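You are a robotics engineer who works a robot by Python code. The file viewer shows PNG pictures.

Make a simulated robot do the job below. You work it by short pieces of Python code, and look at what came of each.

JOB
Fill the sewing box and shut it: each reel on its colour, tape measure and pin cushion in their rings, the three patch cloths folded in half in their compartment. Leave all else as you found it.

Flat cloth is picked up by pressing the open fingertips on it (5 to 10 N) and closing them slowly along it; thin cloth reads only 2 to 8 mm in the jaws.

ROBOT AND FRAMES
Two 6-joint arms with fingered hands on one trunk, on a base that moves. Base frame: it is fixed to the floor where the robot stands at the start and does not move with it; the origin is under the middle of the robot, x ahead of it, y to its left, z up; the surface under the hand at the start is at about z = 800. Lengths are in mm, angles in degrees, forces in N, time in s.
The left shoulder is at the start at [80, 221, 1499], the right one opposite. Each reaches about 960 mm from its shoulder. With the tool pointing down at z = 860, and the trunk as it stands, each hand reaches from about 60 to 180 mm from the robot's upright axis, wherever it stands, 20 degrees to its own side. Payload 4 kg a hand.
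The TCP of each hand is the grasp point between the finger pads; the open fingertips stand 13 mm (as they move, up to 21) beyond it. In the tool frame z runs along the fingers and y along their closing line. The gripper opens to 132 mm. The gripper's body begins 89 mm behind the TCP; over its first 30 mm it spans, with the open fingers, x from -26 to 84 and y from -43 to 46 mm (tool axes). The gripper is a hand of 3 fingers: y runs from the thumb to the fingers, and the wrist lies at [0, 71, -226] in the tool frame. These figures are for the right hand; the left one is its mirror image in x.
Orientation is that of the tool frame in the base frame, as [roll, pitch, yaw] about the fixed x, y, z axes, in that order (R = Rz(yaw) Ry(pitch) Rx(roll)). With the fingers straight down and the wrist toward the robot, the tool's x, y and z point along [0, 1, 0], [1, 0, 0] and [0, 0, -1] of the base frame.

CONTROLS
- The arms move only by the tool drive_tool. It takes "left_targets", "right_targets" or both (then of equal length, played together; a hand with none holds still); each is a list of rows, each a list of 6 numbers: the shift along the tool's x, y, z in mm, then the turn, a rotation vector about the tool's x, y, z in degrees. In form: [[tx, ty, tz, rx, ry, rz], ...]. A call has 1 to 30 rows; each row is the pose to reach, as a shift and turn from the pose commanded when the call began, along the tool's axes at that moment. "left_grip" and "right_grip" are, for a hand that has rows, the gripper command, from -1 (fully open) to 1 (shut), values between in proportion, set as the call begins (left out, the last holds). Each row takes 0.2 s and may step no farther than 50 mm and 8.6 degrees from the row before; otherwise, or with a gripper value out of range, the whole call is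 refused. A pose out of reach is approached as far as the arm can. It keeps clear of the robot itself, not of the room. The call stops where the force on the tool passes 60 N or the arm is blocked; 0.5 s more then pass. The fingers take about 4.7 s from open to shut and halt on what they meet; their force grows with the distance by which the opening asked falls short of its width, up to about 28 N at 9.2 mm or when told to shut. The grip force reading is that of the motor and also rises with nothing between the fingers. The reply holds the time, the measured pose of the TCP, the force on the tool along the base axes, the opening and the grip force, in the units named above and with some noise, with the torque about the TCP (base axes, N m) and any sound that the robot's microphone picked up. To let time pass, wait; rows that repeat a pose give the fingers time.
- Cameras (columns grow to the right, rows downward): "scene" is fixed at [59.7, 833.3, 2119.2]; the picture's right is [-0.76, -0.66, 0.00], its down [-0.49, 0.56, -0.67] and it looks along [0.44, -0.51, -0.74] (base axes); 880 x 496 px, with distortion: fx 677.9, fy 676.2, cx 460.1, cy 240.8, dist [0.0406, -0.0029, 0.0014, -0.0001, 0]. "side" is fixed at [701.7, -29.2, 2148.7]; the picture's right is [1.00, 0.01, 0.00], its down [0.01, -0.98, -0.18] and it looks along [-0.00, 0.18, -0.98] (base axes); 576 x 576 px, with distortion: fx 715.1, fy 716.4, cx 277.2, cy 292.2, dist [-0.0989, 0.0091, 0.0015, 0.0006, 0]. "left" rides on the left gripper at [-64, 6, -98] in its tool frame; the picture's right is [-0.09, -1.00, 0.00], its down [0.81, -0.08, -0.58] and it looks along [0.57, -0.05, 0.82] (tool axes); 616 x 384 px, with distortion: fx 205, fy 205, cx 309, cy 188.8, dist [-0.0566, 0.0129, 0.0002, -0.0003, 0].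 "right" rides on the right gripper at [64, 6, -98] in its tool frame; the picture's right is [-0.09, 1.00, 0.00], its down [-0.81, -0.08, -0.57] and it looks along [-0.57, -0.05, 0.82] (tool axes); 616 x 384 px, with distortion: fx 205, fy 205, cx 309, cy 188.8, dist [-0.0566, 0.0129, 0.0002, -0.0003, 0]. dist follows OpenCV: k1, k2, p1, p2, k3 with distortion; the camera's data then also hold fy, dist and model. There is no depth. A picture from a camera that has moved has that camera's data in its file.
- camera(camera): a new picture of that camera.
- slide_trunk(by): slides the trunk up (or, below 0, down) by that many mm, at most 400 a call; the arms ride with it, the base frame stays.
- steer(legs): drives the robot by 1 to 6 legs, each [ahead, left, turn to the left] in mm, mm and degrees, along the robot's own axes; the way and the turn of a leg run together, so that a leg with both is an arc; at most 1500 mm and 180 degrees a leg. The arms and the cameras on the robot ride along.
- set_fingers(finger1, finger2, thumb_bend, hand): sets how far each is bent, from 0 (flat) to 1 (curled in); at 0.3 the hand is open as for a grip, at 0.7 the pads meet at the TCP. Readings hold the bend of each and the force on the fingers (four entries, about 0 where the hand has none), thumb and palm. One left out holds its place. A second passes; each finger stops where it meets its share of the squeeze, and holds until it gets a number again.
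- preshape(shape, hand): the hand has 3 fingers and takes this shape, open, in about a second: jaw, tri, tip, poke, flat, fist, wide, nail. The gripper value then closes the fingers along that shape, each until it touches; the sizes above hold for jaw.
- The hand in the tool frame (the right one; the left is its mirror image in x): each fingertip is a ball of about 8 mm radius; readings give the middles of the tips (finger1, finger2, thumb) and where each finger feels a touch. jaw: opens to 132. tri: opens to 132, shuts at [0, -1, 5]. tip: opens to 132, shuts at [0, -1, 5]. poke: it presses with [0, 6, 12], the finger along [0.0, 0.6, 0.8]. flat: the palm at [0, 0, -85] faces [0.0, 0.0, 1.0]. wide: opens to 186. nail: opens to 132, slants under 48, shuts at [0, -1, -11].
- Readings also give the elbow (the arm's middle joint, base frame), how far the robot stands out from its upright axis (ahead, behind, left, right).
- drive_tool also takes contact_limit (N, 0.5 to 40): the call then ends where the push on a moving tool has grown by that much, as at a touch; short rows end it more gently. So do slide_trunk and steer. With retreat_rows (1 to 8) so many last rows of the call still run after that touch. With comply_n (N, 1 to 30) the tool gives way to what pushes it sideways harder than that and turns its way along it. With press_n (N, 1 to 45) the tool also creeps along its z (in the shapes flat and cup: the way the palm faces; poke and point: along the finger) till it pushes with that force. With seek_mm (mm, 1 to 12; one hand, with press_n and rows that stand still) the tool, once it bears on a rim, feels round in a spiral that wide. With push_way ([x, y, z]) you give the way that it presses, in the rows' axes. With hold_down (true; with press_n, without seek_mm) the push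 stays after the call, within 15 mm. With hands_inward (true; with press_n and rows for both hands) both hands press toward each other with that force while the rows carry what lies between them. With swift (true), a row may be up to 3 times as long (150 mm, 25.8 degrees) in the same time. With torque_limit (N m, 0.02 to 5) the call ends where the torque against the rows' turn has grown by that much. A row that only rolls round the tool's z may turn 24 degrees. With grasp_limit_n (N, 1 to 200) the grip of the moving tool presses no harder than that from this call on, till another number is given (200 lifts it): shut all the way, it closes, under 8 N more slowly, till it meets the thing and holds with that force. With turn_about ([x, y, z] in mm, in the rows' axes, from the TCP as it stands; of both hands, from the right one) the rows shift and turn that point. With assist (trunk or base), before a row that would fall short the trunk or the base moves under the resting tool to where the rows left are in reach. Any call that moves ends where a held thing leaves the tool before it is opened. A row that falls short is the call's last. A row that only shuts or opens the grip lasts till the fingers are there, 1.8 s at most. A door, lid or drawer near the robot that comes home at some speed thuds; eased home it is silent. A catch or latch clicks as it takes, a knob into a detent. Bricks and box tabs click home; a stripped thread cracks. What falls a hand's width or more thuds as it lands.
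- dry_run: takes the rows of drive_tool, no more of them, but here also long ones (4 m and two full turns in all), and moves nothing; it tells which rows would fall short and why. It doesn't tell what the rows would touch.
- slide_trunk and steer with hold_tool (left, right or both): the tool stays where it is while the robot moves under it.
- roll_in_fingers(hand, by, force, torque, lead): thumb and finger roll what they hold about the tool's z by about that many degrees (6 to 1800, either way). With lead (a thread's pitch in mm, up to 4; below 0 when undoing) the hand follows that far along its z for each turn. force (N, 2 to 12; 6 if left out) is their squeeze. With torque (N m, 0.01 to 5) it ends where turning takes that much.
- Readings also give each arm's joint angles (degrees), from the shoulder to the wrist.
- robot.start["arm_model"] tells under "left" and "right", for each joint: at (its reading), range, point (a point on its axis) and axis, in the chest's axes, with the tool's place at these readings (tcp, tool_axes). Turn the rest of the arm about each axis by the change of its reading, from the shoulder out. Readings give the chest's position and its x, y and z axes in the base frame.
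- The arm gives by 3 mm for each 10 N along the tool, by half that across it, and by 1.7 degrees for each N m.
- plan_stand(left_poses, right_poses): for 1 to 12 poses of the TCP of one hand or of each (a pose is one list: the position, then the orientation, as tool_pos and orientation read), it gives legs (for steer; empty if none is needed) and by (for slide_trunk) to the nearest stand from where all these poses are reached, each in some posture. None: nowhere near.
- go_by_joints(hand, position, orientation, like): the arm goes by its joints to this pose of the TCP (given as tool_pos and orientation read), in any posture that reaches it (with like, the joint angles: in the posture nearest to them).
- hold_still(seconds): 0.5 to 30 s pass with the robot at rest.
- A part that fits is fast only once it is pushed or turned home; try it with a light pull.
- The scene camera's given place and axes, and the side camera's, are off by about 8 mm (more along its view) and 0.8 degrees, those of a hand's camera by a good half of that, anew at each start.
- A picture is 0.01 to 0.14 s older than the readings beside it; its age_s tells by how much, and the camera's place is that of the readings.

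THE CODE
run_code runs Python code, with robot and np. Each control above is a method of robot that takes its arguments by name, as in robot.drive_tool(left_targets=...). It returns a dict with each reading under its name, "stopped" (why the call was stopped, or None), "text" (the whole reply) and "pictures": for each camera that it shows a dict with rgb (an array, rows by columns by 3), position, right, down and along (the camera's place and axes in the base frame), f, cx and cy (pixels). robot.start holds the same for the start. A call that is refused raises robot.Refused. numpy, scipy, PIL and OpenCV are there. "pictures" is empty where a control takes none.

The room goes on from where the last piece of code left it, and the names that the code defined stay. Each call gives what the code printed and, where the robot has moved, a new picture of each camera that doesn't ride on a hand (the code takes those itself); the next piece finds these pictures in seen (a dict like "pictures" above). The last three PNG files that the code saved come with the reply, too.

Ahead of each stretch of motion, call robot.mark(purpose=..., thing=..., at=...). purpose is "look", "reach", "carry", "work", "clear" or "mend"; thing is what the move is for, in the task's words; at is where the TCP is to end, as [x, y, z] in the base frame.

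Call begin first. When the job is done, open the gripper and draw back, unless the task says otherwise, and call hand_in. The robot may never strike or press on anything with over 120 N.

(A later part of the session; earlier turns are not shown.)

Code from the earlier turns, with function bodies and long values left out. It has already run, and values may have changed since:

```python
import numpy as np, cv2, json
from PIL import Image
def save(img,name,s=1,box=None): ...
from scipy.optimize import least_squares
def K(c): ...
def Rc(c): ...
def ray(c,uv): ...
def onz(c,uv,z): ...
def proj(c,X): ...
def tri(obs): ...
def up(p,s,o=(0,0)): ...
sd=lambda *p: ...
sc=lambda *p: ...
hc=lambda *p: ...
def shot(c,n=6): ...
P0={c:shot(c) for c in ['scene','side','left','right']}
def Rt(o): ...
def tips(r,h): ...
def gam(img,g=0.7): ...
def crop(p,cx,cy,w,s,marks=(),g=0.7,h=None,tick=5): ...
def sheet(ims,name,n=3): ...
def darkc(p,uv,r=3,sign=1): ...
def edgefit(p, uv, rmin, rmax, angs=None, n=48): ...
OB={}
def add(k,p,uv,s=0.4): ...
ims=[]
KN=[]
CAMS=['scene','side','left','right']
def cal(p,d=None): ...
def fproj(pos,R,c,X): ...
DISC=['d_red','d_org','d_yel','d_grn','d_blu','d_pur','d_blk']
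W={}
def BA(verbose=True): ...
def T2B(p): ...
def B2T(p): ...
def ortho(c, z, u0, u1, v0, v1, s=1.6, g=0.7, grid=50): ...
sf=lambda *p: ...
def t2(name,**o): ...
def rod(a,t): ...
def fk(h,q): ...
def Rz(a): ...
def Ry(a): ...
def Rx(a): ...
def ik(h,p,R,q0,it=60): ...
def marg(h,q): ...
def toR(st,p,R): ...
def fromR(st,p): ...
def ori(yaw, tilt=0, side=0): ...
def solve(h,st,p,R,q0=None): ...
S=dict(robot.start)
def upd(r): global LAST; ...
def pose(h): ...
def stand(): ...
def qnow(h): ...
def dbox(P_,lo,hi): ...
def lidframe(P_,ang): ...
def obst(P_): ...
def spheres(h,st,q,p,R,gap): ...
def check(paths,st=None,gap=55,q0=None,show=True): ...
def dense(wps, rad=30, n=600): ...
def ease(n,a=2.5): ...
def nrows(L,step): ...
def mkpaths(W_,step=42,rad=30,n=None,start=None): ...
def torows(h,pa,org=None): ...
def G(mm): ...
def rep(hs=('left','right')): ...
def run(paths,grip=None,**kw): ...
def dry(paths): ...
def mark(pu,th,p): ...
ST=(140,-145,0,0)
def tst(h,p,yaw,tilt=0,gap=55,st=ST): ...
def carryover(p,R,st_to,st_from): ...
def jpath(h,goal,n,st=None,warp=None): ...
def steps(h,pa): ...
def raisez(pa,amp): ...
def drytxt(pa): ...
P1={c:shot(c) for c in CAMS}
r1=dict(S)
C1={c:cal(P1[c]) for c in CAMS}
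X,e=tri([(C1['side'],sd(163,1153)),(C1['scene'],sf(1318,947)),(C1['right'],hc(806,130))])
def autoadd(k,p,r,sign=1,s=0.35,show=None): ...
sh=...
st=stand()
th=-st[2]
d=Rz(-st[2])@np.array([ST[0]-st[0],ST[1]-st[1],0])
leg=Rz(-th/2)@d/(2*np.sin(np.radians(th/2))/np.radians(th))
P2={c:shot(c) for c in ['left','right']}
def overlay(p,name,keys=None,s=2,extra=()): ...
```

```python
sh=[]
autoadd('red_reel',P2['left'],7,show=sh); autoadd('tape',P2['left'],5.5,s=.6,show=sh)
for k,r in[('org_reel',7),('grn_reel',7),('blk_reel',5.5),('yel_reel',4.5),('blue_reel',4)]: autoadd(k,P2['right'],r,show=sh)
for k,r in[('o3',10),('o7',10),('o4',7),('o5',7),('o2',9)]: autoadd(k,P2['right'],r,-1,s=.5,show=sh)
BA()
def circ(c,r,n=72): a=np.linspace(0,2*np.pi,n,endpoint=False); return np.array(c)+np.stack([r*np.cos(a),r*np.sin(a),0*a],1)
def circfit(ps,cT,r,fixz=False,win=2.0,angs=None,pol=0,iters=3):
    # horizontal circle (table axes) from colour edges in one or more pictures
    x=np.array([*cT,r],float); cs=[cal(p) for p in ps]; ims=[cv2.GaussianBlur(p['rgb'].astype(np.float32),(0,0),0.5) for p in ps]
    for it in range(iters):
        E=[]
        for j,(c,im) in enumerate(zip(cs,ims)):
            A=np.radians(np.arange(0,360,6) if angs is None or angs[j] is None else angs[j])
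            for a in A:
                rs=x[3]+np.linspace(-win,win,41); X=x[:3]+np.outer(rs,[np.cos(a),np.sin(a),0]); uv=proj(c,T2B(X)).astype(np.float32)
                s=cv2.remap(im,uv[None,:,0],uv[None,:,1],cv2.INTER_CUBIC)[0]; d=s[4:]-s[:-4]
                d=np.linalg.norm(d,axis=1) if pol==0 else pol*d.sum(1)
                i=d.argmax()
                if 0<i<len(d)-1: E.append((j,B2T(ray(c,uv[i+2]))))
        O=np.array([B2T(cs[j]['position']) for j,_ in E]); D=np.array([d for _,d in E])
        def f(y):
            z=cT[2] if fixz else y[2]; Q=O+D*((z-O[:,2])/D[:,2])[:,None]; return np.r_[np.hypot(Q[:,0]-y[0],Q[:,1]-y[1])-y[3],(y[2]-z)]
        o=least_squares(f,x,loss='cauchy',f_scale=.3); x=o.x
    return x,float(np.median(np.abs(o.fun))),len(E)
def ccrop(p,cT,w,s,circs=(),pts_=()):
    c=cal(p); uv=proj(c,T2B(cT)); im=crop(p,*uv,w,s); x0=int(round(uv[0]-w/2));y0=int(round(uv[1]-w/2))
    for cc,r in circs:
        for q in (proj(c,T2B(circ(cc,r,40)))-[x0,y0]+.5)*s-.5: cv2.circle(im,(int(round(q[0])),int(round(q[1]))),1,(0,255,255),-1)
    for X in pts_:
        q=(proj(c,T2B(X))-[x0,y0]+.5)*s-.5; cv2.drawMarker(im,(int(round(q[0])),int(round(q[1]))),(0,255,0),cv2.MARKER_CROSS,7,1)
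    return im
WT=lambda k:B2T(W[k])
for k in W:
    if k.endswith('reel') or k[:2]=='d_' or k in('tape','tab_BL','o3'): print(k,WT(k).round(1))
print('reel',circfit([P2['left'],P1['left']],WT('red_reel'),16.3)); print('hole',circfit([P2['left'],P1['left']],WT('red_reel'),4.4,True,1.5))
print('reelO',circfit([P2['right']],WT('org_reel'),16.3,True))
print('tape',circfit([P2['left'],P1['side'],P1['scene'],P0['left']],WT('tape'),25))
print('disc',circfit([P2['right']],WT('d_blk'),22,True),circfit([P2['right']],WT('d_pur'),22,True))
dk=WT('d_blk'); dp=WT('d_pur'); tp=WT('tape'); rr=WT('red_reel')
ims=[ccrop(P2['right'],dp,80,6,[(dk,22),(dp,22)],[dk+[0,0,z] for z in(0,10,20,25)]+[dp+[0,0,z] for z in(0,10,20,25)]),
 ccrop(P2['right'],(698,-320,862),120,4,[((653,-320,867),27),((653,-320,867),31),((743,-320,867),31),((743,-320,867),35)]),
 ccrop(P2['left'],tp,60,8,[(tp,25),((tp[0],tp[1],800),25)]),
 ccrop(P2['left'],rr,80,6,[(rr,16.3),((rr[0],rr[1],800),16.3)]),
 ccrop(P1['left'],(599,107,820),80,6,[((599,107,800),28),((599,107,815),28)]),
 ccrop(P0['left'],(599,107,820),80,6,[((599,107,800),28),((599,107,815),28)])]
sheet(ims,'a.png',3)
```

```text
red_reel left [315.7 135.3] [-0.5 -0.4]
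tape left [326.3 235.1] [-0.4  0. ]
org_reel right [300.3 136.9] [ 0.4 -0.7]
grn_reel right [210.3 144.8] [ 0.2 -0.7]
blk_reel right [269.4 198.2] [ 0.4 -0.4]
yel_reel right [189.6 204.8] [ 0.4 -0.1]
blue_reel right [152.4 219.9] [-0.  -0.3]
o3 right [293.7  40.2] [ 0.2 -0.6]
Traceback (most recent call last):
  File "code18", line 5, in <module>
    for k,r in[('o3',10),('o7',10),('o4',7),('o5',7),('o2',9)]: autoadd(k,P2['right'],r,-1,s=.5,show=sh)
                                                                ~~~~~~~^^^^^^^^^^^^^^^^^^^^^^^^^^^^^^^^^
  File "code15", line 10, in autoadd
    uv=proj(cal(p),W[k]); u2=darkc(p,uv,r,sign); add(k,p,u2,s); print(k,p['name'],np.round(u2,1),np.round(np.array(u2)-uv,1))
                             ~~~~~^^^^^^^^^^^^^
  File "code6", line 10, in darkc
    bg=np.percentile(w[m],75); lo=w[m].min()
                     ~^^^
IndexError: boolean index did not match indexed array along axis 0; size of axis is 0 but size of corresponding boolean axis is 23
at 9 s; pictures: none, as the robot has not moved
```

```python
for k,r in[('o4',7),('o5',7),('o2',9)]: autoadd(k,P2['right'],r,-1,s=.5,show=sh)
BA()
def circ(c,r,n=72): a=np.linspace(0,2*np.pi,n,endpoint=False); return np.array(c)+np.stack([r*np.cos(a),r*np.sin(a),0*a],1)
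def circfit(ps,cT,r,fixz=False,win=2.0,angs=None,pol=0,iters=3):
    x=np.array([*cT,r],float); cs=[cal(p) for p in ps]; ims=[cv2.GaussianBlur(p['rgb'].astype(np.float32),(0,0),0.5) for p in ps]
    for it in range(iters):
        E=[]
        for j,(c,im) in enumerate(zip(cs,ims)):
            A=np.radians(np.arange(0,360,6) if angs is None or angs[j] is None else angs[j])
            for a in A:
                rs=x[3]+np.linspace(-win,win,41); X=x[:3]+np.outer(rs,[np.cos(a),np.sin(a),0]); uv=proj(c,T2B(X)).astype(np.float32)
                s=cv2.remap(im,uv[None,:,0].copy(),uv[None,:,1].copy(),cv2.INTER_CUBIC)[0]; d=s[4:]-s[:-4]
                d=np.linalg.norm(d,axis=1) if pol==0 else pol*d.sum(1)
                i=d.argmax()
                if 0<i<len(d)-1: E.append((j,B2T(ray(c,uv[i+2]))))
        O=np.array([B2T(cs[j]['position']) for j,_ in E]); D=np.array([d for _,d in E])
        def f(y):
            z=cT[2] if fixz else y[2]; Q=O+D*((z-O[:,2])/D[:,2])[:,None]; return np.r_[np.hypot(Q[:,0]-y[0],Q[:,1]-y[1])-y[3],(y[2]-z)]
        o=least_squares(f,x,loss='cauchy',f_scale=.3); x=o.x
    return x.round(2),round(float(np.median(np.abs(o.fun))),2),len(E)
def ccrop(p,cT,w,s,circs=(),pts_=()):
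    c=cal(p); uv=proj(c,T2B(cT)); im=crop(p,*uv,w,s); x0=int(round(uv[0]-w/2));y0=int(round(uv[1]-w/2))
    for cc,r in circs:
        for q in (proj(c,T2B(circ(cc,r,40)))-[x0,y0]+.5)*s-.5: cv2.circle(im,(int(round(q[0])),int(round(q[1]))),1,(0,255,255),-1)
    for X in pts_:
        q=(proj(c,T2B(X))-[x0,y0]+.5)*s-.5; cv2.drawMarker(im,(int(round(q[0])),int(round(q[1]))),(0,255,0),cv2.MARKER_CROSS,7,1)
    return im
WT=lambda k:B2T(W[k])
for k in W:
    if k.endswith('reel') or k[:2]=='d_' or k in('tape','tab_BL','o3'): print(k,WT(k).round(1))
print('reel',circfit([P2['left'],P1['left']],WT('red_reel'),16.3)); print('hole',circfit([P2['left'],P1['left']],WT('red_reel'),4.4,True,1.5))
print('reelO',circfit([P2['right']],WT('org_reel'),16.3,True))
print('tape',circfit([P2['left'],P1['side'],P1['scene'],P0['left']],WT('tape'),25))
print('disc',circfit([P2['right']],WT('d_blk'),22,True),circfit([P2['right']],WT('d_pur'),22,True))
dk=WT('d_blk'); dp=WT('d_pur'); tp=WT('tape'); rr=WT('red_reel')
ims=[ccrop(P2['right'],dp,80,6,[(dk,22),(dp,22)],[dk+[0,0,z] for z in(0,10,20,25)]+[dp+[0,0,z] for z in(0,10,20,25)]),
 ccrop(P2['right'],(698,-320,862),120,4,[((653,-320,867),27),((653,-320,867),31),((743,-320,867),31),((743,-320,867),35)]),
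 ccrop(P2['left'],tp,60,8,[(tp,25),((tp[0],tp[1],800),25)]),
 ccrop(P2['left'],rr,80,6,[(rr,16.3),((rr[0],rr[1],800),16.3)]),
 ccrop(P1['left'],(599,107,820),80,6,[((599,107,800),28),((599,107,815),28)]),
 ccrop(P0['left'],(599,107,820),80,6,[((599,107,800),28),((599,107,815),28)])]
sheet(ims,'a.png',3)
```

```text
o4 right [447.3 159.1] [ 0.5 -0.3]
o5 right [506.9 124.4] [ 0.8 -0.5]
o2 right [581.8  85.1] [ 1.4 -0.7]
scene [ 5.18  2.75 17.11  0.13 -0.31 -0.14] [3.   3.4  2.   0.12 0.1  0.08]
side [ 1.44 -1.94 -2.18  0.08 -0.1  -0.2 ] [3.56 3.36 1.27 0.14 0.15 0.05]
left [-5.02 -1.08 -2.16  0.31  0.06 -0.03] [0.53 0.67 0.62 0.15 0.1  0.09]
right [ 3.8  -1.38 -6.77  0.06 -0.2   0.08] [0.36 0.51 0.58 0.1  0.06 0.06]
disc [601.31  86.3  857.44  24.36  53.98] [0.29 0.31 0.85 0.1  0.09] cost 25.694799487149755 291
red_reel [603.3 199.7 841.1]
tape [743.9 126.5 822.8]
blue_reel [ 772.5 -502.1  841. ]
yel_reel [ 710.8 -484.3  841.1]
pur_reel [ 781.7 -428.4  841. ]
grn_reel [ 625.7 -512.8  841. ]
org_reel [ 552.4 -461.3  841. ]
blk_reel [ 629.  -428.6  841. ]
tab_BL [841.2 262.6 799.4]
o3 [ 506.4 -524.8  802.5]
d_red [583.4  -7.9 857.4]
d_org [583.3 -61.8 857.4]
d_yel [ 583.3 -115.8  857.4]
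d_grn [ 583.2 -169.8  857.4]
d_blu [ 583.2 -223.8  857.4]
d_pur [ 583.2 -277.8  857.4]
d_blk [ 583.1 -331.8  857.4]
reel (array([603.86, 199.68, 840.48,  16.39]), 0.21, 118)
hole (array([603.86, 199.67, 841.08,   4.34]), 0.24, 120)
reelO (array([ 552.32, -461.47,  841.03,   16.23]), 0.21, 56)
tape (array([743.34, 126.58, 819.92,  25.2 ]), 0.43, 231)
disc (array([ 583.07, -331.41,  857.44,   21.59]), 0.34, 60) (array([ 583.06, -277.81,  857.44,   21.51]), 0.44, 60)
at 9 s; pictures: a.png
```

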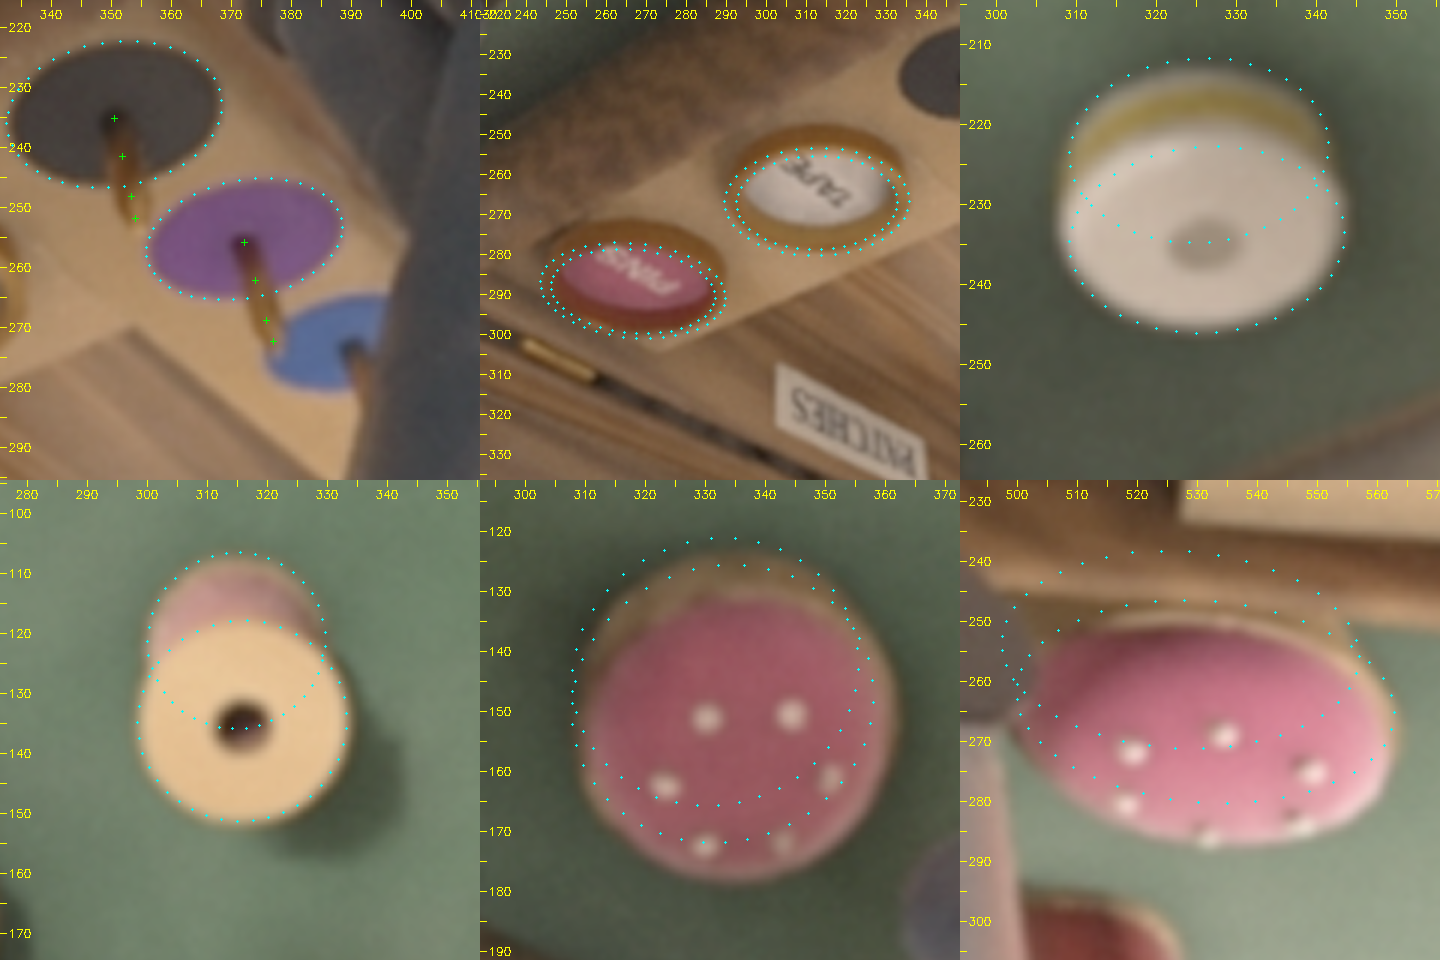

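```python
ZP=833.; ZS=889.5
REEL={k:WT(n).copy() for k,n in dict(red='red_reel',orange='org_reel',yellow='yel_reel',green='grn_reel',blue='blue_reel',purple='pur_reel',black='blk_reel').items()}
PEG={k:WT(n).copy() for k,n in zip(['red','orange','yellow','green','blue','purple','black'],DISC)}
def at(xy,z,R,off=(0,1.7)): return np.array([xy[0],xy[1],z])-R@np.array([off[0],off[1],0])
def go(h,wps,grip=None,step=42,rad=30,chk=True,gap=50,**kw):
    pa=mkpaths({h:wps},step,rad)
    if chk: check(pa,gap=gap)
    return run(pa,None if grip is None else {h:grip},**kw)
def grip(h,g,n=1,**kw):
    r=upd(robot.drive_tool(**{h+'_targets':[[0]*6]*n,h+'_grip':g},**kw)); rep([h]); print('  tips',S[h+'_fingertips']); return r
R=ori(-130); p=at((603.6,199.7),ZP,R)
mark('reach','red reel',p)
go('left',[(p,R)],grip=G(50),step=28)
grip('left',1,grasp_limit_n=10)
print(LAST['text'])
pL=shot('left',3); save(gam(pL['rgb']),'left.png',2)
```

```text
left rows 6 noIK [] margin [ 96.  60.  41. 135.  46.  33.] maxdq 4 q [  11.   -4.   90.  -29.  -56. -132.] {'table': (16, 5, 19)}
 arm-arm 317 0
t 10.1 stopped: None {}
  left [604.9 200.6 833.2] yaw -130.1 z [-0.005 -0.003 -1.   ] F [ 1.4 -3.  -0.1] gap 49.3 gf 0.1 [0.0, 0.0, 0.0, 0.0, 0.0, 0.0] q [  12.   -4.   90.  -28.  -56. -132.]
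t 11.7 stopped: None {}
  left [605.  200.6 833.2] yaw -130.1 z [-0.002 -0.003 -1.   ] F [ 0.9 -2.6 -0.6] gap 22.9 gf 10.1 [4.8, 4.7, 0.0, 0.0, 9.2, 0.1] q [  12.   -4.   90.  -28.  -56. -132.]
  tips [[-12.3, 19.3, 6.7], [12.2, 18.8, 5.6], [-0.2, -20.4, 4.0]]
time_s: 11.7
left_tool_pos: [468.1, 432.6, 833.2]
left_orientation: [179.8, 0.0, -15.7]
left_wrist_force: [1.9, -2.0, -0.6]
left_mean force: [2.17, -2.11, -0.26]
left_wrist_torque: [0.22, 0.07, -0.05]
left_finger_gap: 22.9
left_finger_force: 10.1
left_shape: jaw
left_bend: [0.63, 0.64, 0.62]
left_finger forces: [4.8, 4.7, 0.0, 0.0, 9.2, 0.1]
left_fingertips: [[-12.3, 19.3, 6.7], [12.2, 18.8, 5.6], [-0.2, -20.4, 4.0]]
left_touch: [[-8.2, 14.2, 5.0], [7.7, 14.1, 5.3], [0.1, -14.3, 4.3]]
left_joint angles: [11.7, -4.2, 0.0, 90.1, -28.3, -56.0, -132.3]
left_elbow: [175.0, 164.0, 1122.0]
right_tool_pos: [690.5, -193.6, 926.2]
right_orientation: [180.0, 0.0, -100.4]
right_wrist_force: [-1.7, -0.2, -4.3]
right_mean force: [-1.5, -0.26, -4.19]
right_wrist_torque: [-0.03, -0.45, 0.04]
right_finger_gap: 54.2
right_finger_force: 0.0
right_shape: jaw
right_bend: [0.53, 0.53, 0.53]
right_finger forces: [0.0, 0.0, 0.1, 0.0, 0.1, 0.0]
right_fingertips: [[12.1, 35.1, 6.1], [-12.1, 35.1, 5.9], [0.1, -36.9, 4.0]]
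right_joint angles: [11.7, -16.2, 0.0, 116.6, -16.4, -63.7, -154.2]
right_elbow: [285.0, -259.0, 1128.0]
left joints allow a turn about the tool's z of: [20.0, -110.0]
trunk travel left (down, up): [-751.0, 89.0]
robot x, y, heading: [189.0, -73.5, 25.0]
stands out: [520.0, 290.0, 400.0, 390.0]
chest position: [188.5, -75.1, 1498.8]
chest axes: [[0.9088, 0.4172, -0.0014], [-0.4172, 0.9088, -0.0001], [0.0012, 0.0007, 1.0]]
at 12 s; pictures: scene, side, left.png
```

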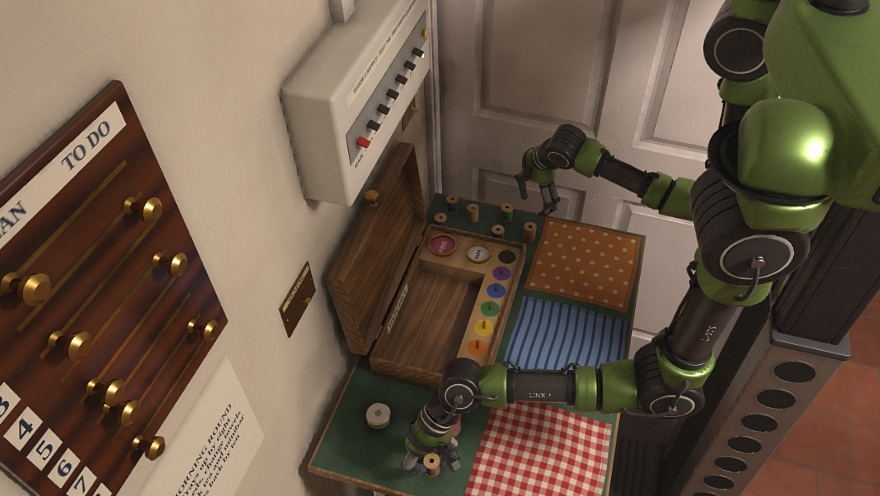

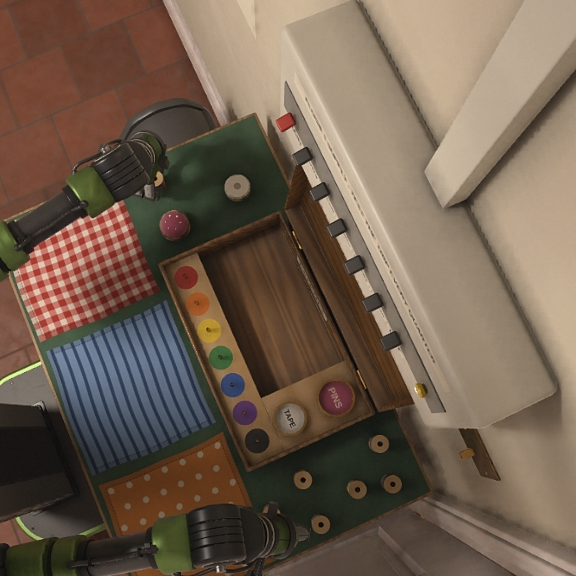

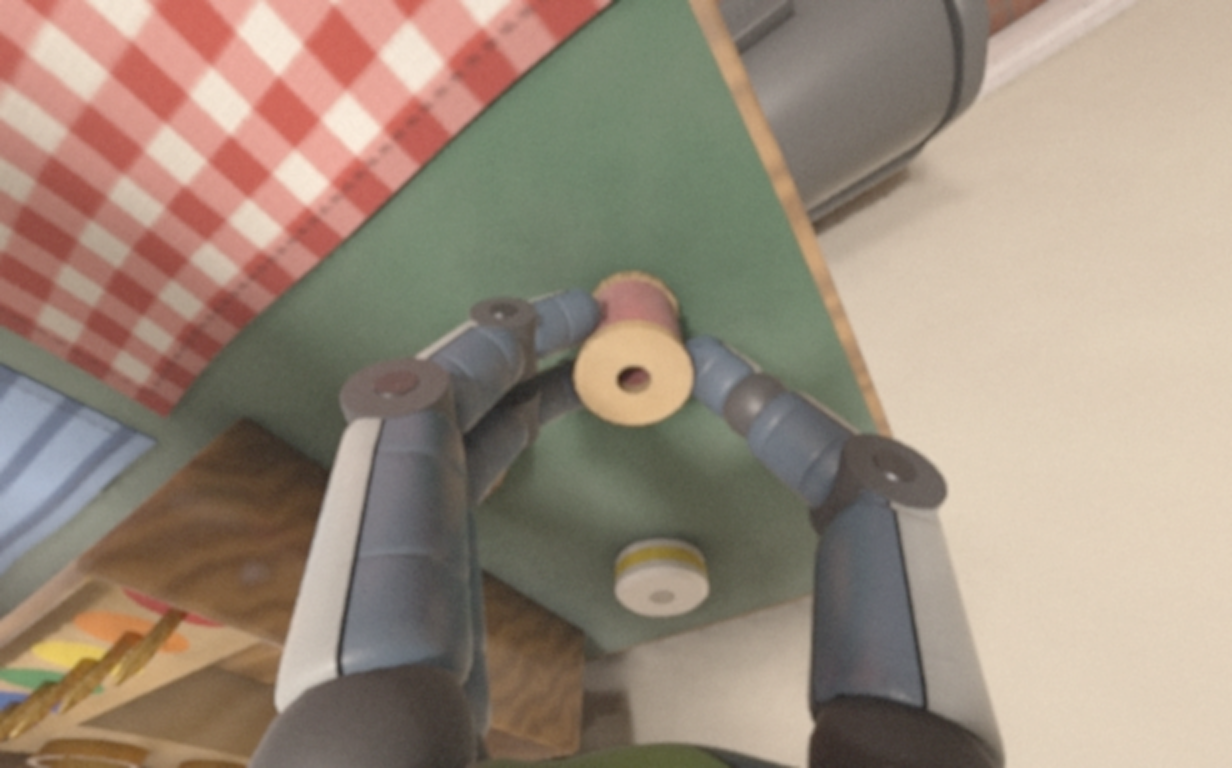

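```python
def inhand(p,h,show=True):
    # top and bottom flange centres of a held upright reel, in table axes and tool axes
    tp,R=pose(h); g=tp+R@np.array([0,1.2,0]); zt=tp[2]+841-ZP
    top,e1,n1=circfit([p],(g[0],g[1],zt),16.3,True,2.5)
    top,e1,n1=circfit([p],top[:3],16.3,True,1.2)
    c=B2T(cal(p)['position']); top3=c+(top[:3]-c)*16.3/top[3]
    a=np.degrees(np.arctan2(c[1]-top[1],c[0]-top[0]))
    # bottom arc with the radius held
    cc=cal(p); im=cv2.GaussianBlur(p['rgb'].astype(np.float32),(0,0),0.5); x=np.array([top3[0],top3[1]]); zb=top3[2]-40
    best=None
    A=np.radians(a+np.arange(-66,67,6))
    for du in np.arange(-3,3.01,.25):
        for dv in np.arange(-3,3.01,.25):
            ring=lambda r: proj(cc,T2B(np.stack([x[0]+du+r*np.cos(A),x[1]+dv+r*np.sin(A),0*A+zb],1))).astype(np.float32)
            i,o=ring(15.7),ring(17.0); s=lambda uv: cv2.remap(im,uv[None,:,0].copy(),uv[None,:,1].copy(),cv2.INTER_LINEAR)[0]
            sc_=np.sqrt(np.linalg.norm(s(i)-s(o),axis=1)).sum()
            if best is None or sc_>best[0]: best=(sc_,du,dv)
    bot=np.array([x[0]+best[1],x[1]+best[2],zb])
    print(' top',top,e1,'tool',(R.T@(top[:3]-tp)).round(2),'top3',(R.T@(top3-tp)).round(2),'bottom',(R.T@(bot-tp)).round(2))
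    return top3,bot
t_,b_=inhand(pL,'left')
R=ori(-170); p0,R0=pose('left'); pe=at(PEG['red'],926,R,(-.2,1.1))
mark('carry','red reel',at(PEG['red'],ZS,R))
go('left',[(p0+[0,0,100],R0),(pe+[0,0,12],R),(pe,R)],rad=[70,12],gap=30)
pL=shot('left',4); t_,b_=inhand(pL,'left'); print('bottom vs peg',(b_-PEG['red']).round(2),'top',(t_-PEG['red']).round(2))
for k in['orange','yellow']: print(k,PEG[k].round(2),circfit([pL],PEG[k],21.6,True))
overlay(pL,'left.png',DISC)
sheet([ccrop(pL,b_,140,6,[(t_,16.3),(b_,16.3),(PEG['red'],21.6),(PEG['orange'],21.6)],[PEG['red'],PEG['red']+[0,0,27]])],'a.png',1)
```

```text
top [603.93 199.86 841.2   16.33] 0.17 tool [-0.35  1.27 -8.  ] top3 [-0.47  1.29 -8.16] bottom [ 0.46  0.7  31.83]
left rows 10 noIK [] margin [ 88.  55.  33. 136.  45.  22.] maxdq 6 q [ -19.  -11.  112.  -19.  -66. -150.] {'table': (29, 0, 27), 'box': (40, 9, 23)}
 arm-arm 257 9
t 14.3 stopped: None {}
  left [584.8  -8.  925.2] yaw -169.8 z [ 0.005  0.003 -1.   ] F [ 0.9 -3.4 -1.3] gap 23.2 gf 10.3 [5.5, 4.8, 0.1, 0.0, 10.0, 0.1] q [ -18.  -11.  112.  -20.  -65. -150.]
 top [583.45  -7.77 933.2   16.33] 0.15 tool [-0.49  1.27 -8.01] top3 [-0.61  1.29 -8.17] bottom [-0.12  0.56 31.83]
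bottom vs peg [ 1.06 -0.04 35.92] top [6.000e-02 2.100e-01 7.592e+01]
orange [583.32 -61.85 857.44] (array([582.68, -62.94, 857.44,  20.85]), 0.58, 50)
yellow [ 583.28 -115.83  857.44] (array([ 583.37, -116.33,  857.44,   22.14]), 0.43, 57)
at 14 s; pictures: scene, side, left.png, a.png
```

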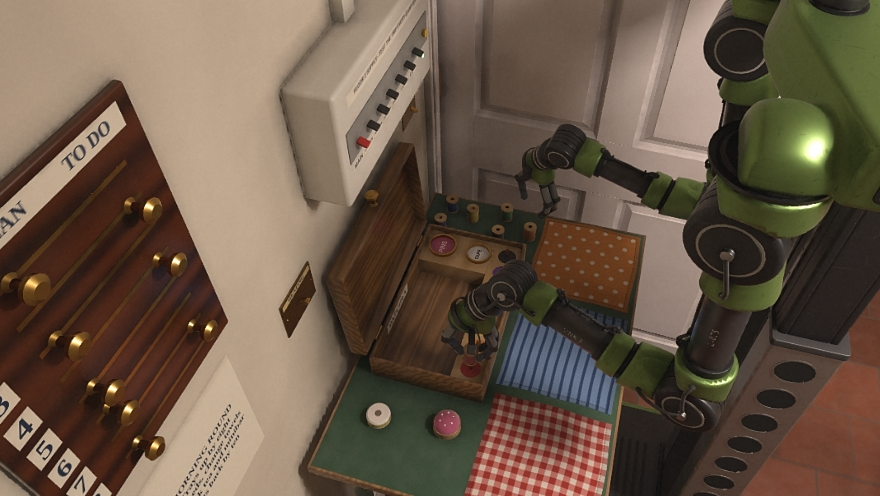

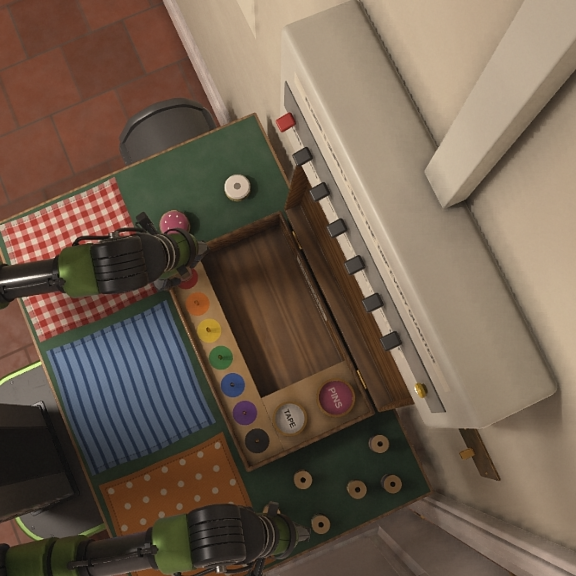

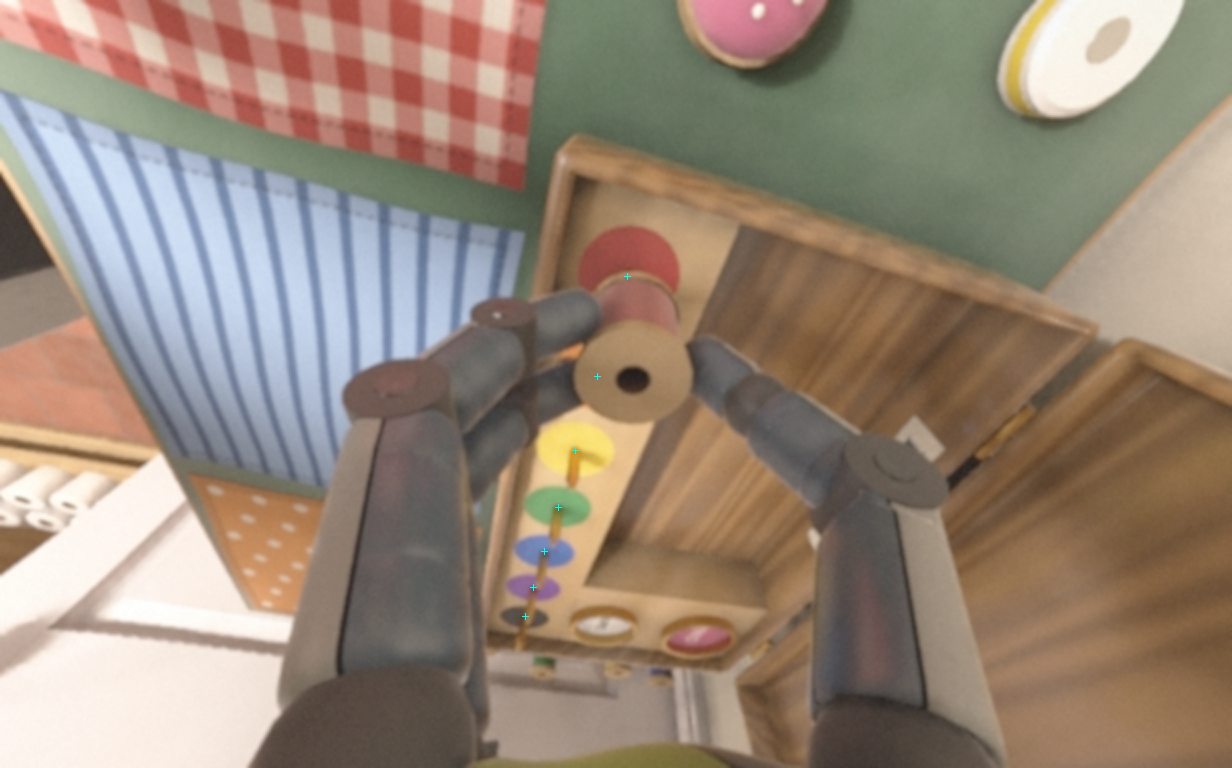

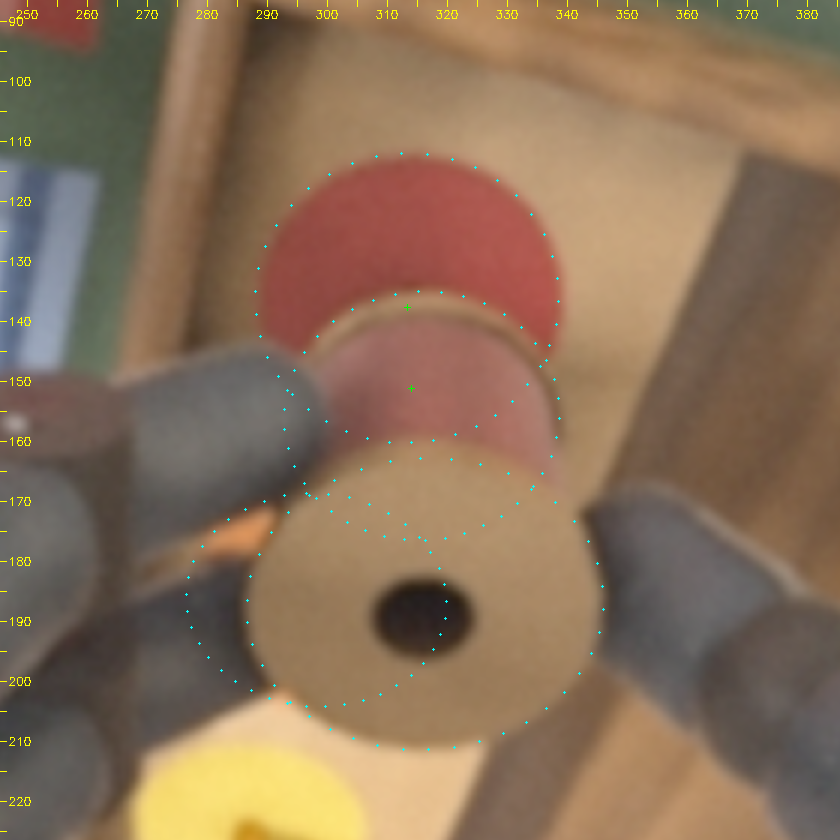

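```python
PINPIC=pL
def seat(h,d=(0,0),z=ZS-1.5,lim=5):
    p0,R0=pose(h); a=p0+[d[0],d[1],-5]; b=np.array([a[0],a[1],z]); n=int(np.ceil((a[2]-z)/5))
    pa=[(a+(b-a)*k/n,R0) for k in range(n+1)]
    return run({h:pa},contact_limit=lim)
seat('left',(-0.3,0))
```

```text
t 16.4 stopped: None {}
  left [585.   -8.4 888.7] yaw -169.8 z [ 0.005  0.001 -1.   ] F [ 0.5 -0.1  1.5] gap 23.2 gf 10.3 [5.7, 4.7, 0.0, 0.1, 10.1, 0.0] q [ -18.  -11.  106.  -21.  -60. -147.]
at 16 s; pictures: scene, side
```

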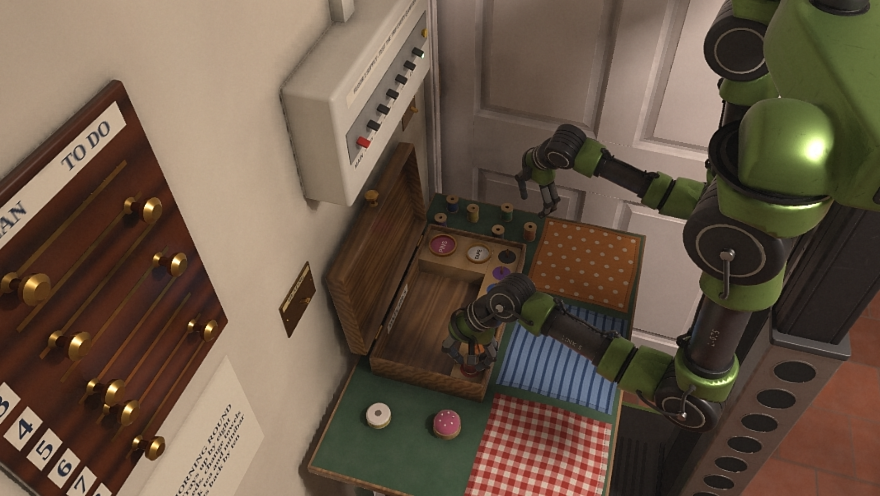

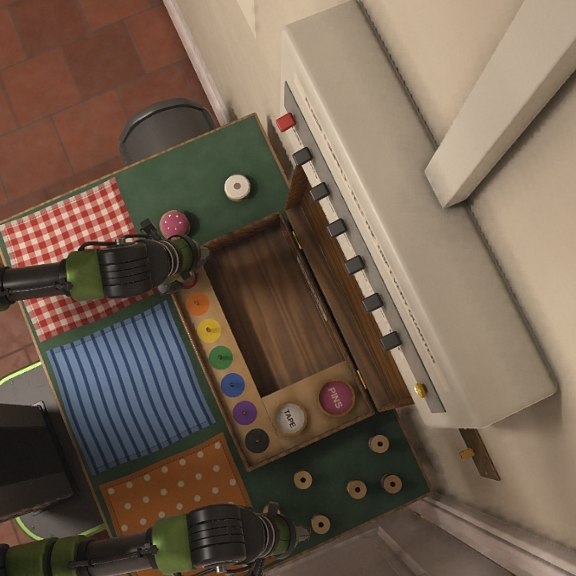

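```python
def toolpt(p,h,uv,x):
    c=cal(p); tp,R=p.get('pose',None) or pose(h); o=R.T@(B2T(c['position'])-tp); d=R.T@B2T(ray(c,uv)); return (o+d*(x-o[0])/d[0]).round(1)
pp=shot('left',2)
print('knuckles',toolpt(pp,'left',hc(396,385),-23),toolpt(pp,'left',hc(502,312),-21),toolpt(pp,'left',hc(895,462),-12))
mark('clear','red reel',pose('left')[0]+[0,0,45])
grip('left',G(44))
p0,R0=pose('left'); RL=ori(-150); RR=ori(145); pr=at(REEL['orange'],ZP,RR,(0,1.1))
pa=mkpaths({'left':[(p0+[0,0,55],R0),(np.array([743.6,126.5,915]),RL)],'right':[(pr+[0,0,40],RR),(pr,RR)]},step=38,rad=25)
check(pa)
mark('reach','orange reel',pr)
run(pa,grip={'right':G(50)})
grip('right',1,grasp_limit_n=10); print(S['right_touch'])
pR=shot('right',4); inhand(pR,'right'); save(gam(pR['rgb']),'right.png',2)
```

```text
knuckles [-23.   43.7 -46.8] [-21.   34.  -14.4] [-12.  -48.3 -45.5]
t 17.6 stopped: None {}
  left [584.7  -8.3 887.8] yaw -169.8 z [ 0.005  0.001 -1.   ] F [ 0.4 -0.3  0.1] gap 43.4 gf 0.0 [0.0, 0.1, 0.1, 0.1, 0.0, 0.1] q [ -18.  -11.  106.  -21.  -60. -147.]
  tips [[-11.6, 29.9, 4.4], [12.1, 30.2, 6.6], [0.1, -31.2, 3.6]]
left rows 9 noIK [] margin [ 88.  55.  35. 143.  47.  21.] maxdq 6 q [   1.   13.   84.  -20.  -61. -148.] {'box': (14, 0, 19)}
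right rows 9 noIK [] margin [ 94.  49.  31. 144.  52.  17.] maxdq 2 q [  12.  -15.  100.  -20.  -49. -149.] {'table': (16, 8, 19), 'box': (46, 8, 25)}
 arm-arm 260 1
t 20.0 stopped: None {}
  left [743.3 126.7 914.6] yaw -150.1 z [-0.008 -0.    -1.   ] F [-0.1 -0.5 -0.4] gap 43.4 gf 0.1 [0.0, 0.0, 0.1, 0.0, 0.1, 0.0] q [   2.   13.   84.  -20.  -62. -148.]
  right [ 553.2 -462.1  833.4] yaw 145.2 z [-0.  0. -1.] F [-1.3  0.5 -4. ] gap 51.1 gf 0.2 [0.0, 0.1, 0.1, 0.0, 0.1, 0.0] q [  12.  -15.  100.  -20.  -49. -148.]
t 21.9 stopped: None {}
  right [ 552.9 -461.5  832.9] yaw 145.2 z [ 0.001  0.001 -1.   ] F [-1.4  0.3 -4.4] gap 23.2 gf 6.7 [4.0, 3.1, 0.1, 0.1, 7.1, 0.1] q [  12.  -15.  100.  -20.  -49. -148.]
  tips [[12.0, 18.9, 6.1], [-12.4, 18.8, 5.1], [0.0, -20.6, 4.0]]
[[7.6, 14.3, 4.9], [-8.1, 14.2, 5.2], [0.1, -13.7, 4.2]]
 top [ 552.38 -459.9   840.9    16.34] 0.13 tool [-1.05  1.38 -8.  ] top3 [-0.88  1.4  -8.23] bottom [-1.85  1.21 31.77]
at 22 s; pictures: scene, side, right.png
```

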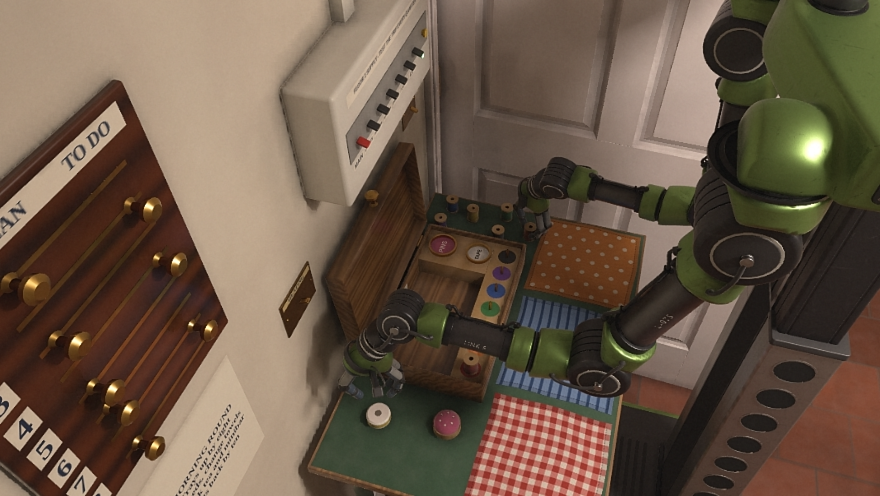

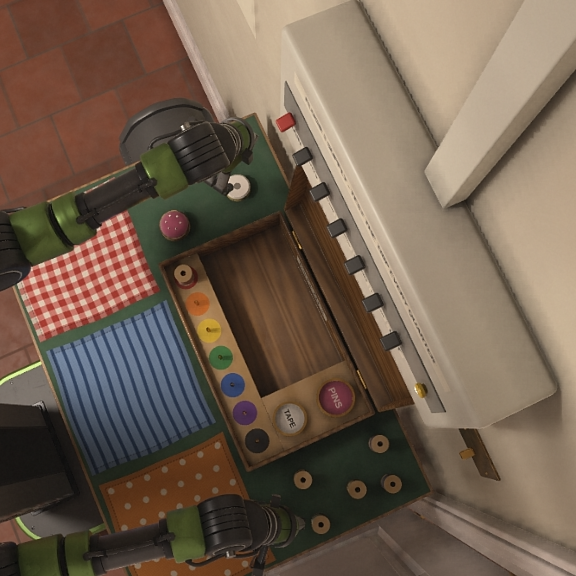

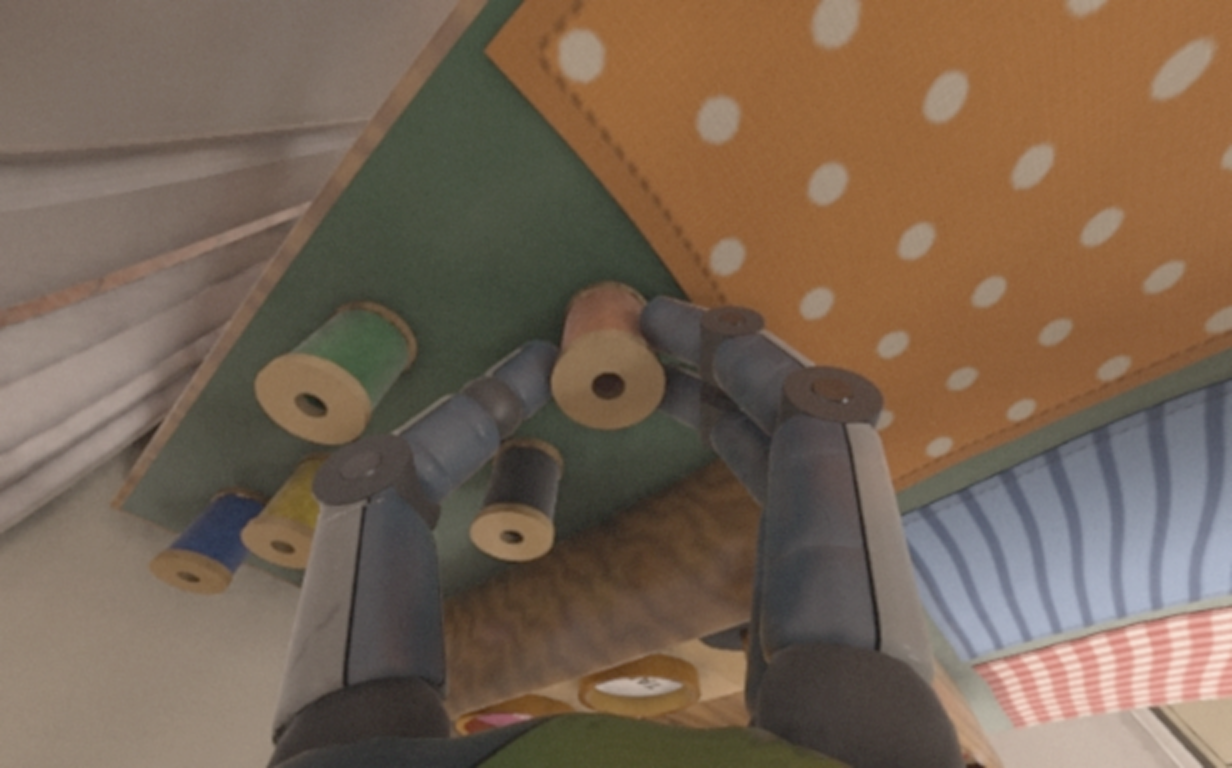

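```python
def spheres(h,st,q,p,R,gap):
    _,_,P_,A_=fk(h,q); P_=fromR(st,P_); A_=A_@Rz(st[2]).T; sx=1 if h=='right' else -1; out=[]
    for t in np.linspace(0,1,6): out.append((*(P_[1]*(1-t)+P_[2]*t),58))
    for t in np.linspace(0.1,.9,6): out.append((*(P_[2]*(1-t)+P_[4]*t),48))
    for t in(-1,1): out.append((*(P_[4]+t*18*A_[4]),54))
    g=gap/2+8; kn=np.interp(gap,[0,23,56,132],[41,47,55,66])
    loc=[(0,35,-180,42),(0,5,-135,46),(0,0,-112,40),(sx*64,6,-100,20),(sx*45,6,-125,12)]
    for x,s in[(12,1),(-12,1),(0,-1)]:
        loc+=[(x,s*g,5,8),(x,s*(g*.55+kn*.45+2),-15,10),(x,s*kn,-46,12),(x,s*32,-90,14)]
    for l in loc: out.append((*(p+R@np.array(l[:3])),l[3]))
    return np.array(out)
def measure(h,k):
    p=shot(h,4); t_,b_=inhand(p,h); c=B2T(cal(p)['position']); a=np.degrees(np.arctan2(c[1]-PEG[k][1],c[0]-PEG[k][0]))
    # disc centre from its visible arc, radius held
    cc=cal(p); im=cv2.GaussianBlur(p['rgb'].astype(np.float32),(0,0),0.5); A=np.radians(a+np.arange(-96,97,6)); best=None; x=PEG[k]
    for du in np.arange(-3,3.01,.25):
        for dv in np.arange(-3,3.01,.25):
            ring=lambda r: proj(cc,T2B(np.stack([x[0]+du+r*np.cos(A),x[1]+dv+r*np.sin(A),0*A+x[2]],1))).astype(np.float32)
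            s=lambda uv: cv2.remap(im,uv[None,:,0].copy(),uv[None,:,1].copy(),cv2.INTER_LINEAR)[0]
            sc_=np.sqrt(np.linalg.norm(s(ring(21.0))-s(ring(22.4)),axis=1)).sum()
            if best is None or sc_>best[0]: best=(sc_,du,dv)
    dsc=x+[best[1],best[2],0]; d=(dsc-(.7*b_+.3*t_))[:2]
    print(' disc seen off model',best[1:],'foot-disc',(b_-dsc).round(2),'top-disc',(t_-dsc).round(2),'correction',d.round(2))
    sheet([ccrop(p,b_,120,5,[(t_,16.3),(b_,16.3),(dsc,21.7)]),cv2.resize(gam(p['rgb']),(963,600),interpolation=cv2.INTER_CUBIC)][:1],'a.png',1)
    save(gam(p['rgb']),h+'.png',1.5)
    return d
def carry(h,k,yaw,off,lift=105):
    R=ori(yaw); p0,R0=pose(h); pe=at(PEG[k],925,R,off)
    mark('carry',k+' reel',at(PEG[k],ZS,R))
    go(h,[(p0+[0,0,lift],R0),(pe+[0,0,14],R),(pe,R)],rad=[40,14],gap=25)
carry('right','orange',180,(-1.2,1.3))
d=measure('right','orange')
```

```text
right rows 15 noIK [] margin [ 61.  49.  28. 135.  40.  19.] maxdq 7 q [ -46.    6.   94.  -29.  -72. -132.] {'table': (33, 0, 19), 'box': (44, 14, 19)}
 arm-arm 38 14
t 25.9 stopped: None {}
  right [586.4 -62.4 924.3] yaw 179.7 z [-0.    -0.007 -1.   ] F [-1.5  0.5 -4.4] gap 22.6 gf 10.0 [5.5, 4.6, 0.1, 0.0, 9.8, 0.0] q [ -46.    6.   93.  -30.  -72. -131.]
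 top [585.17 -61.62 932.3   16.32] 0.17 tool [-0.73  1.22 -8.01] top3 [-0.65  1.24 -8.12] bottom [-3.43  0.25 31.86]
 disc seen off model (np.float64(0.0), np.float64(0.0)) foot-disc [ 2.84  2.64 34.97] top-disc [ 1.84  0.14 74.97] correction [-2.54 -1.89]
at 26 s; pictures: scene, side, a.png, right.png
```

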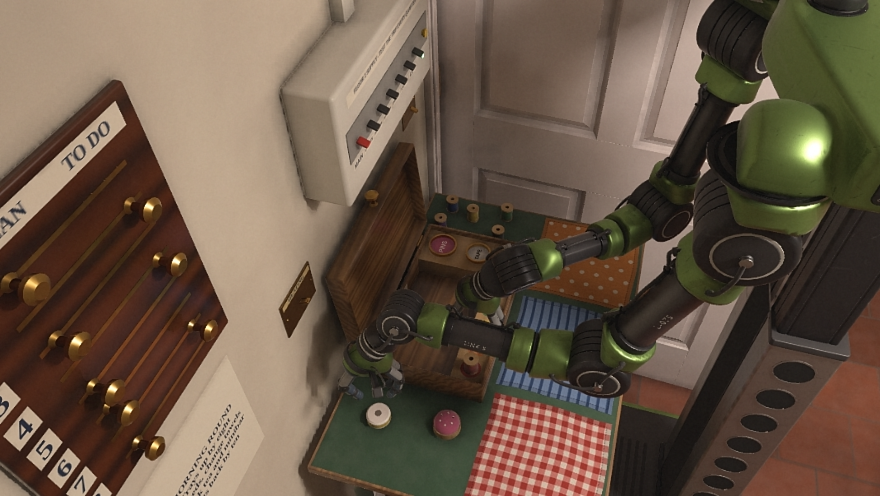

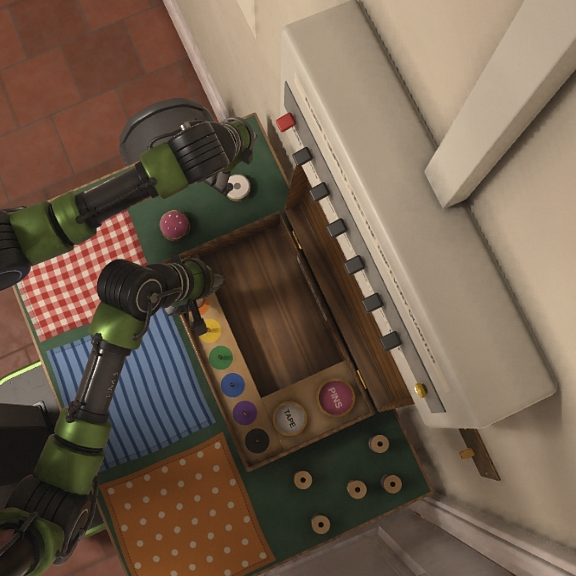

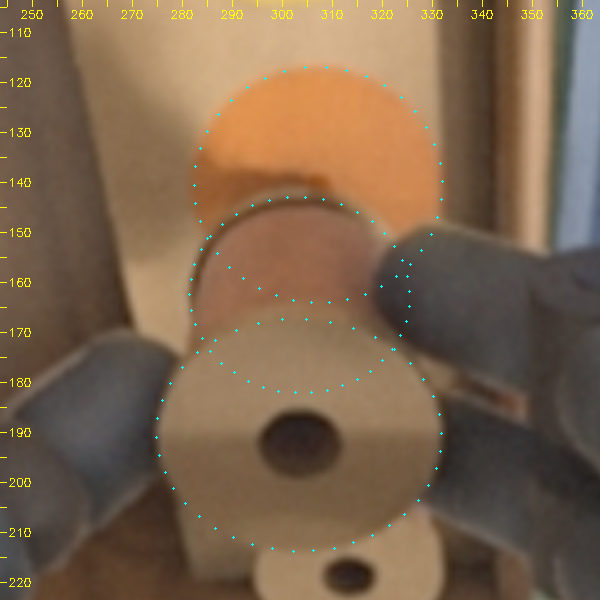

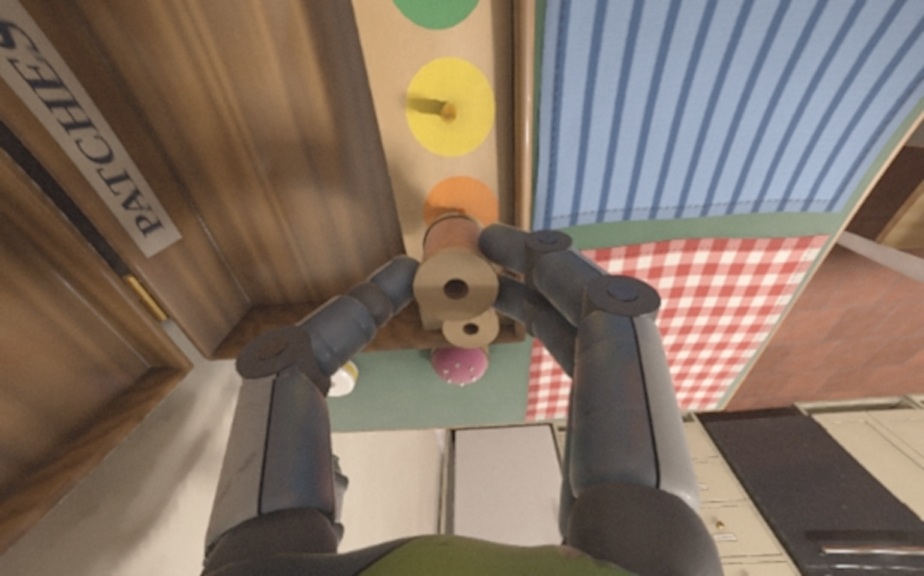

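```python
seat('right',(-2.3,-0.8),z=ZS-1.2)
```

```text
t 28.0 stopped: None {}
  right [584.5 -63.7 888.8] yaw 179.7 z [-0.    -0.007 -1.   ] F [0.4 0.2 0.1] gap 22.6 gf 9.4 [5.6, 4.5, 0.0, 0.0, 9.8, 0.1] q [ -46.    6.   88.  -31.  -67. -128.]
at 28 s; pictures: scene, side
```

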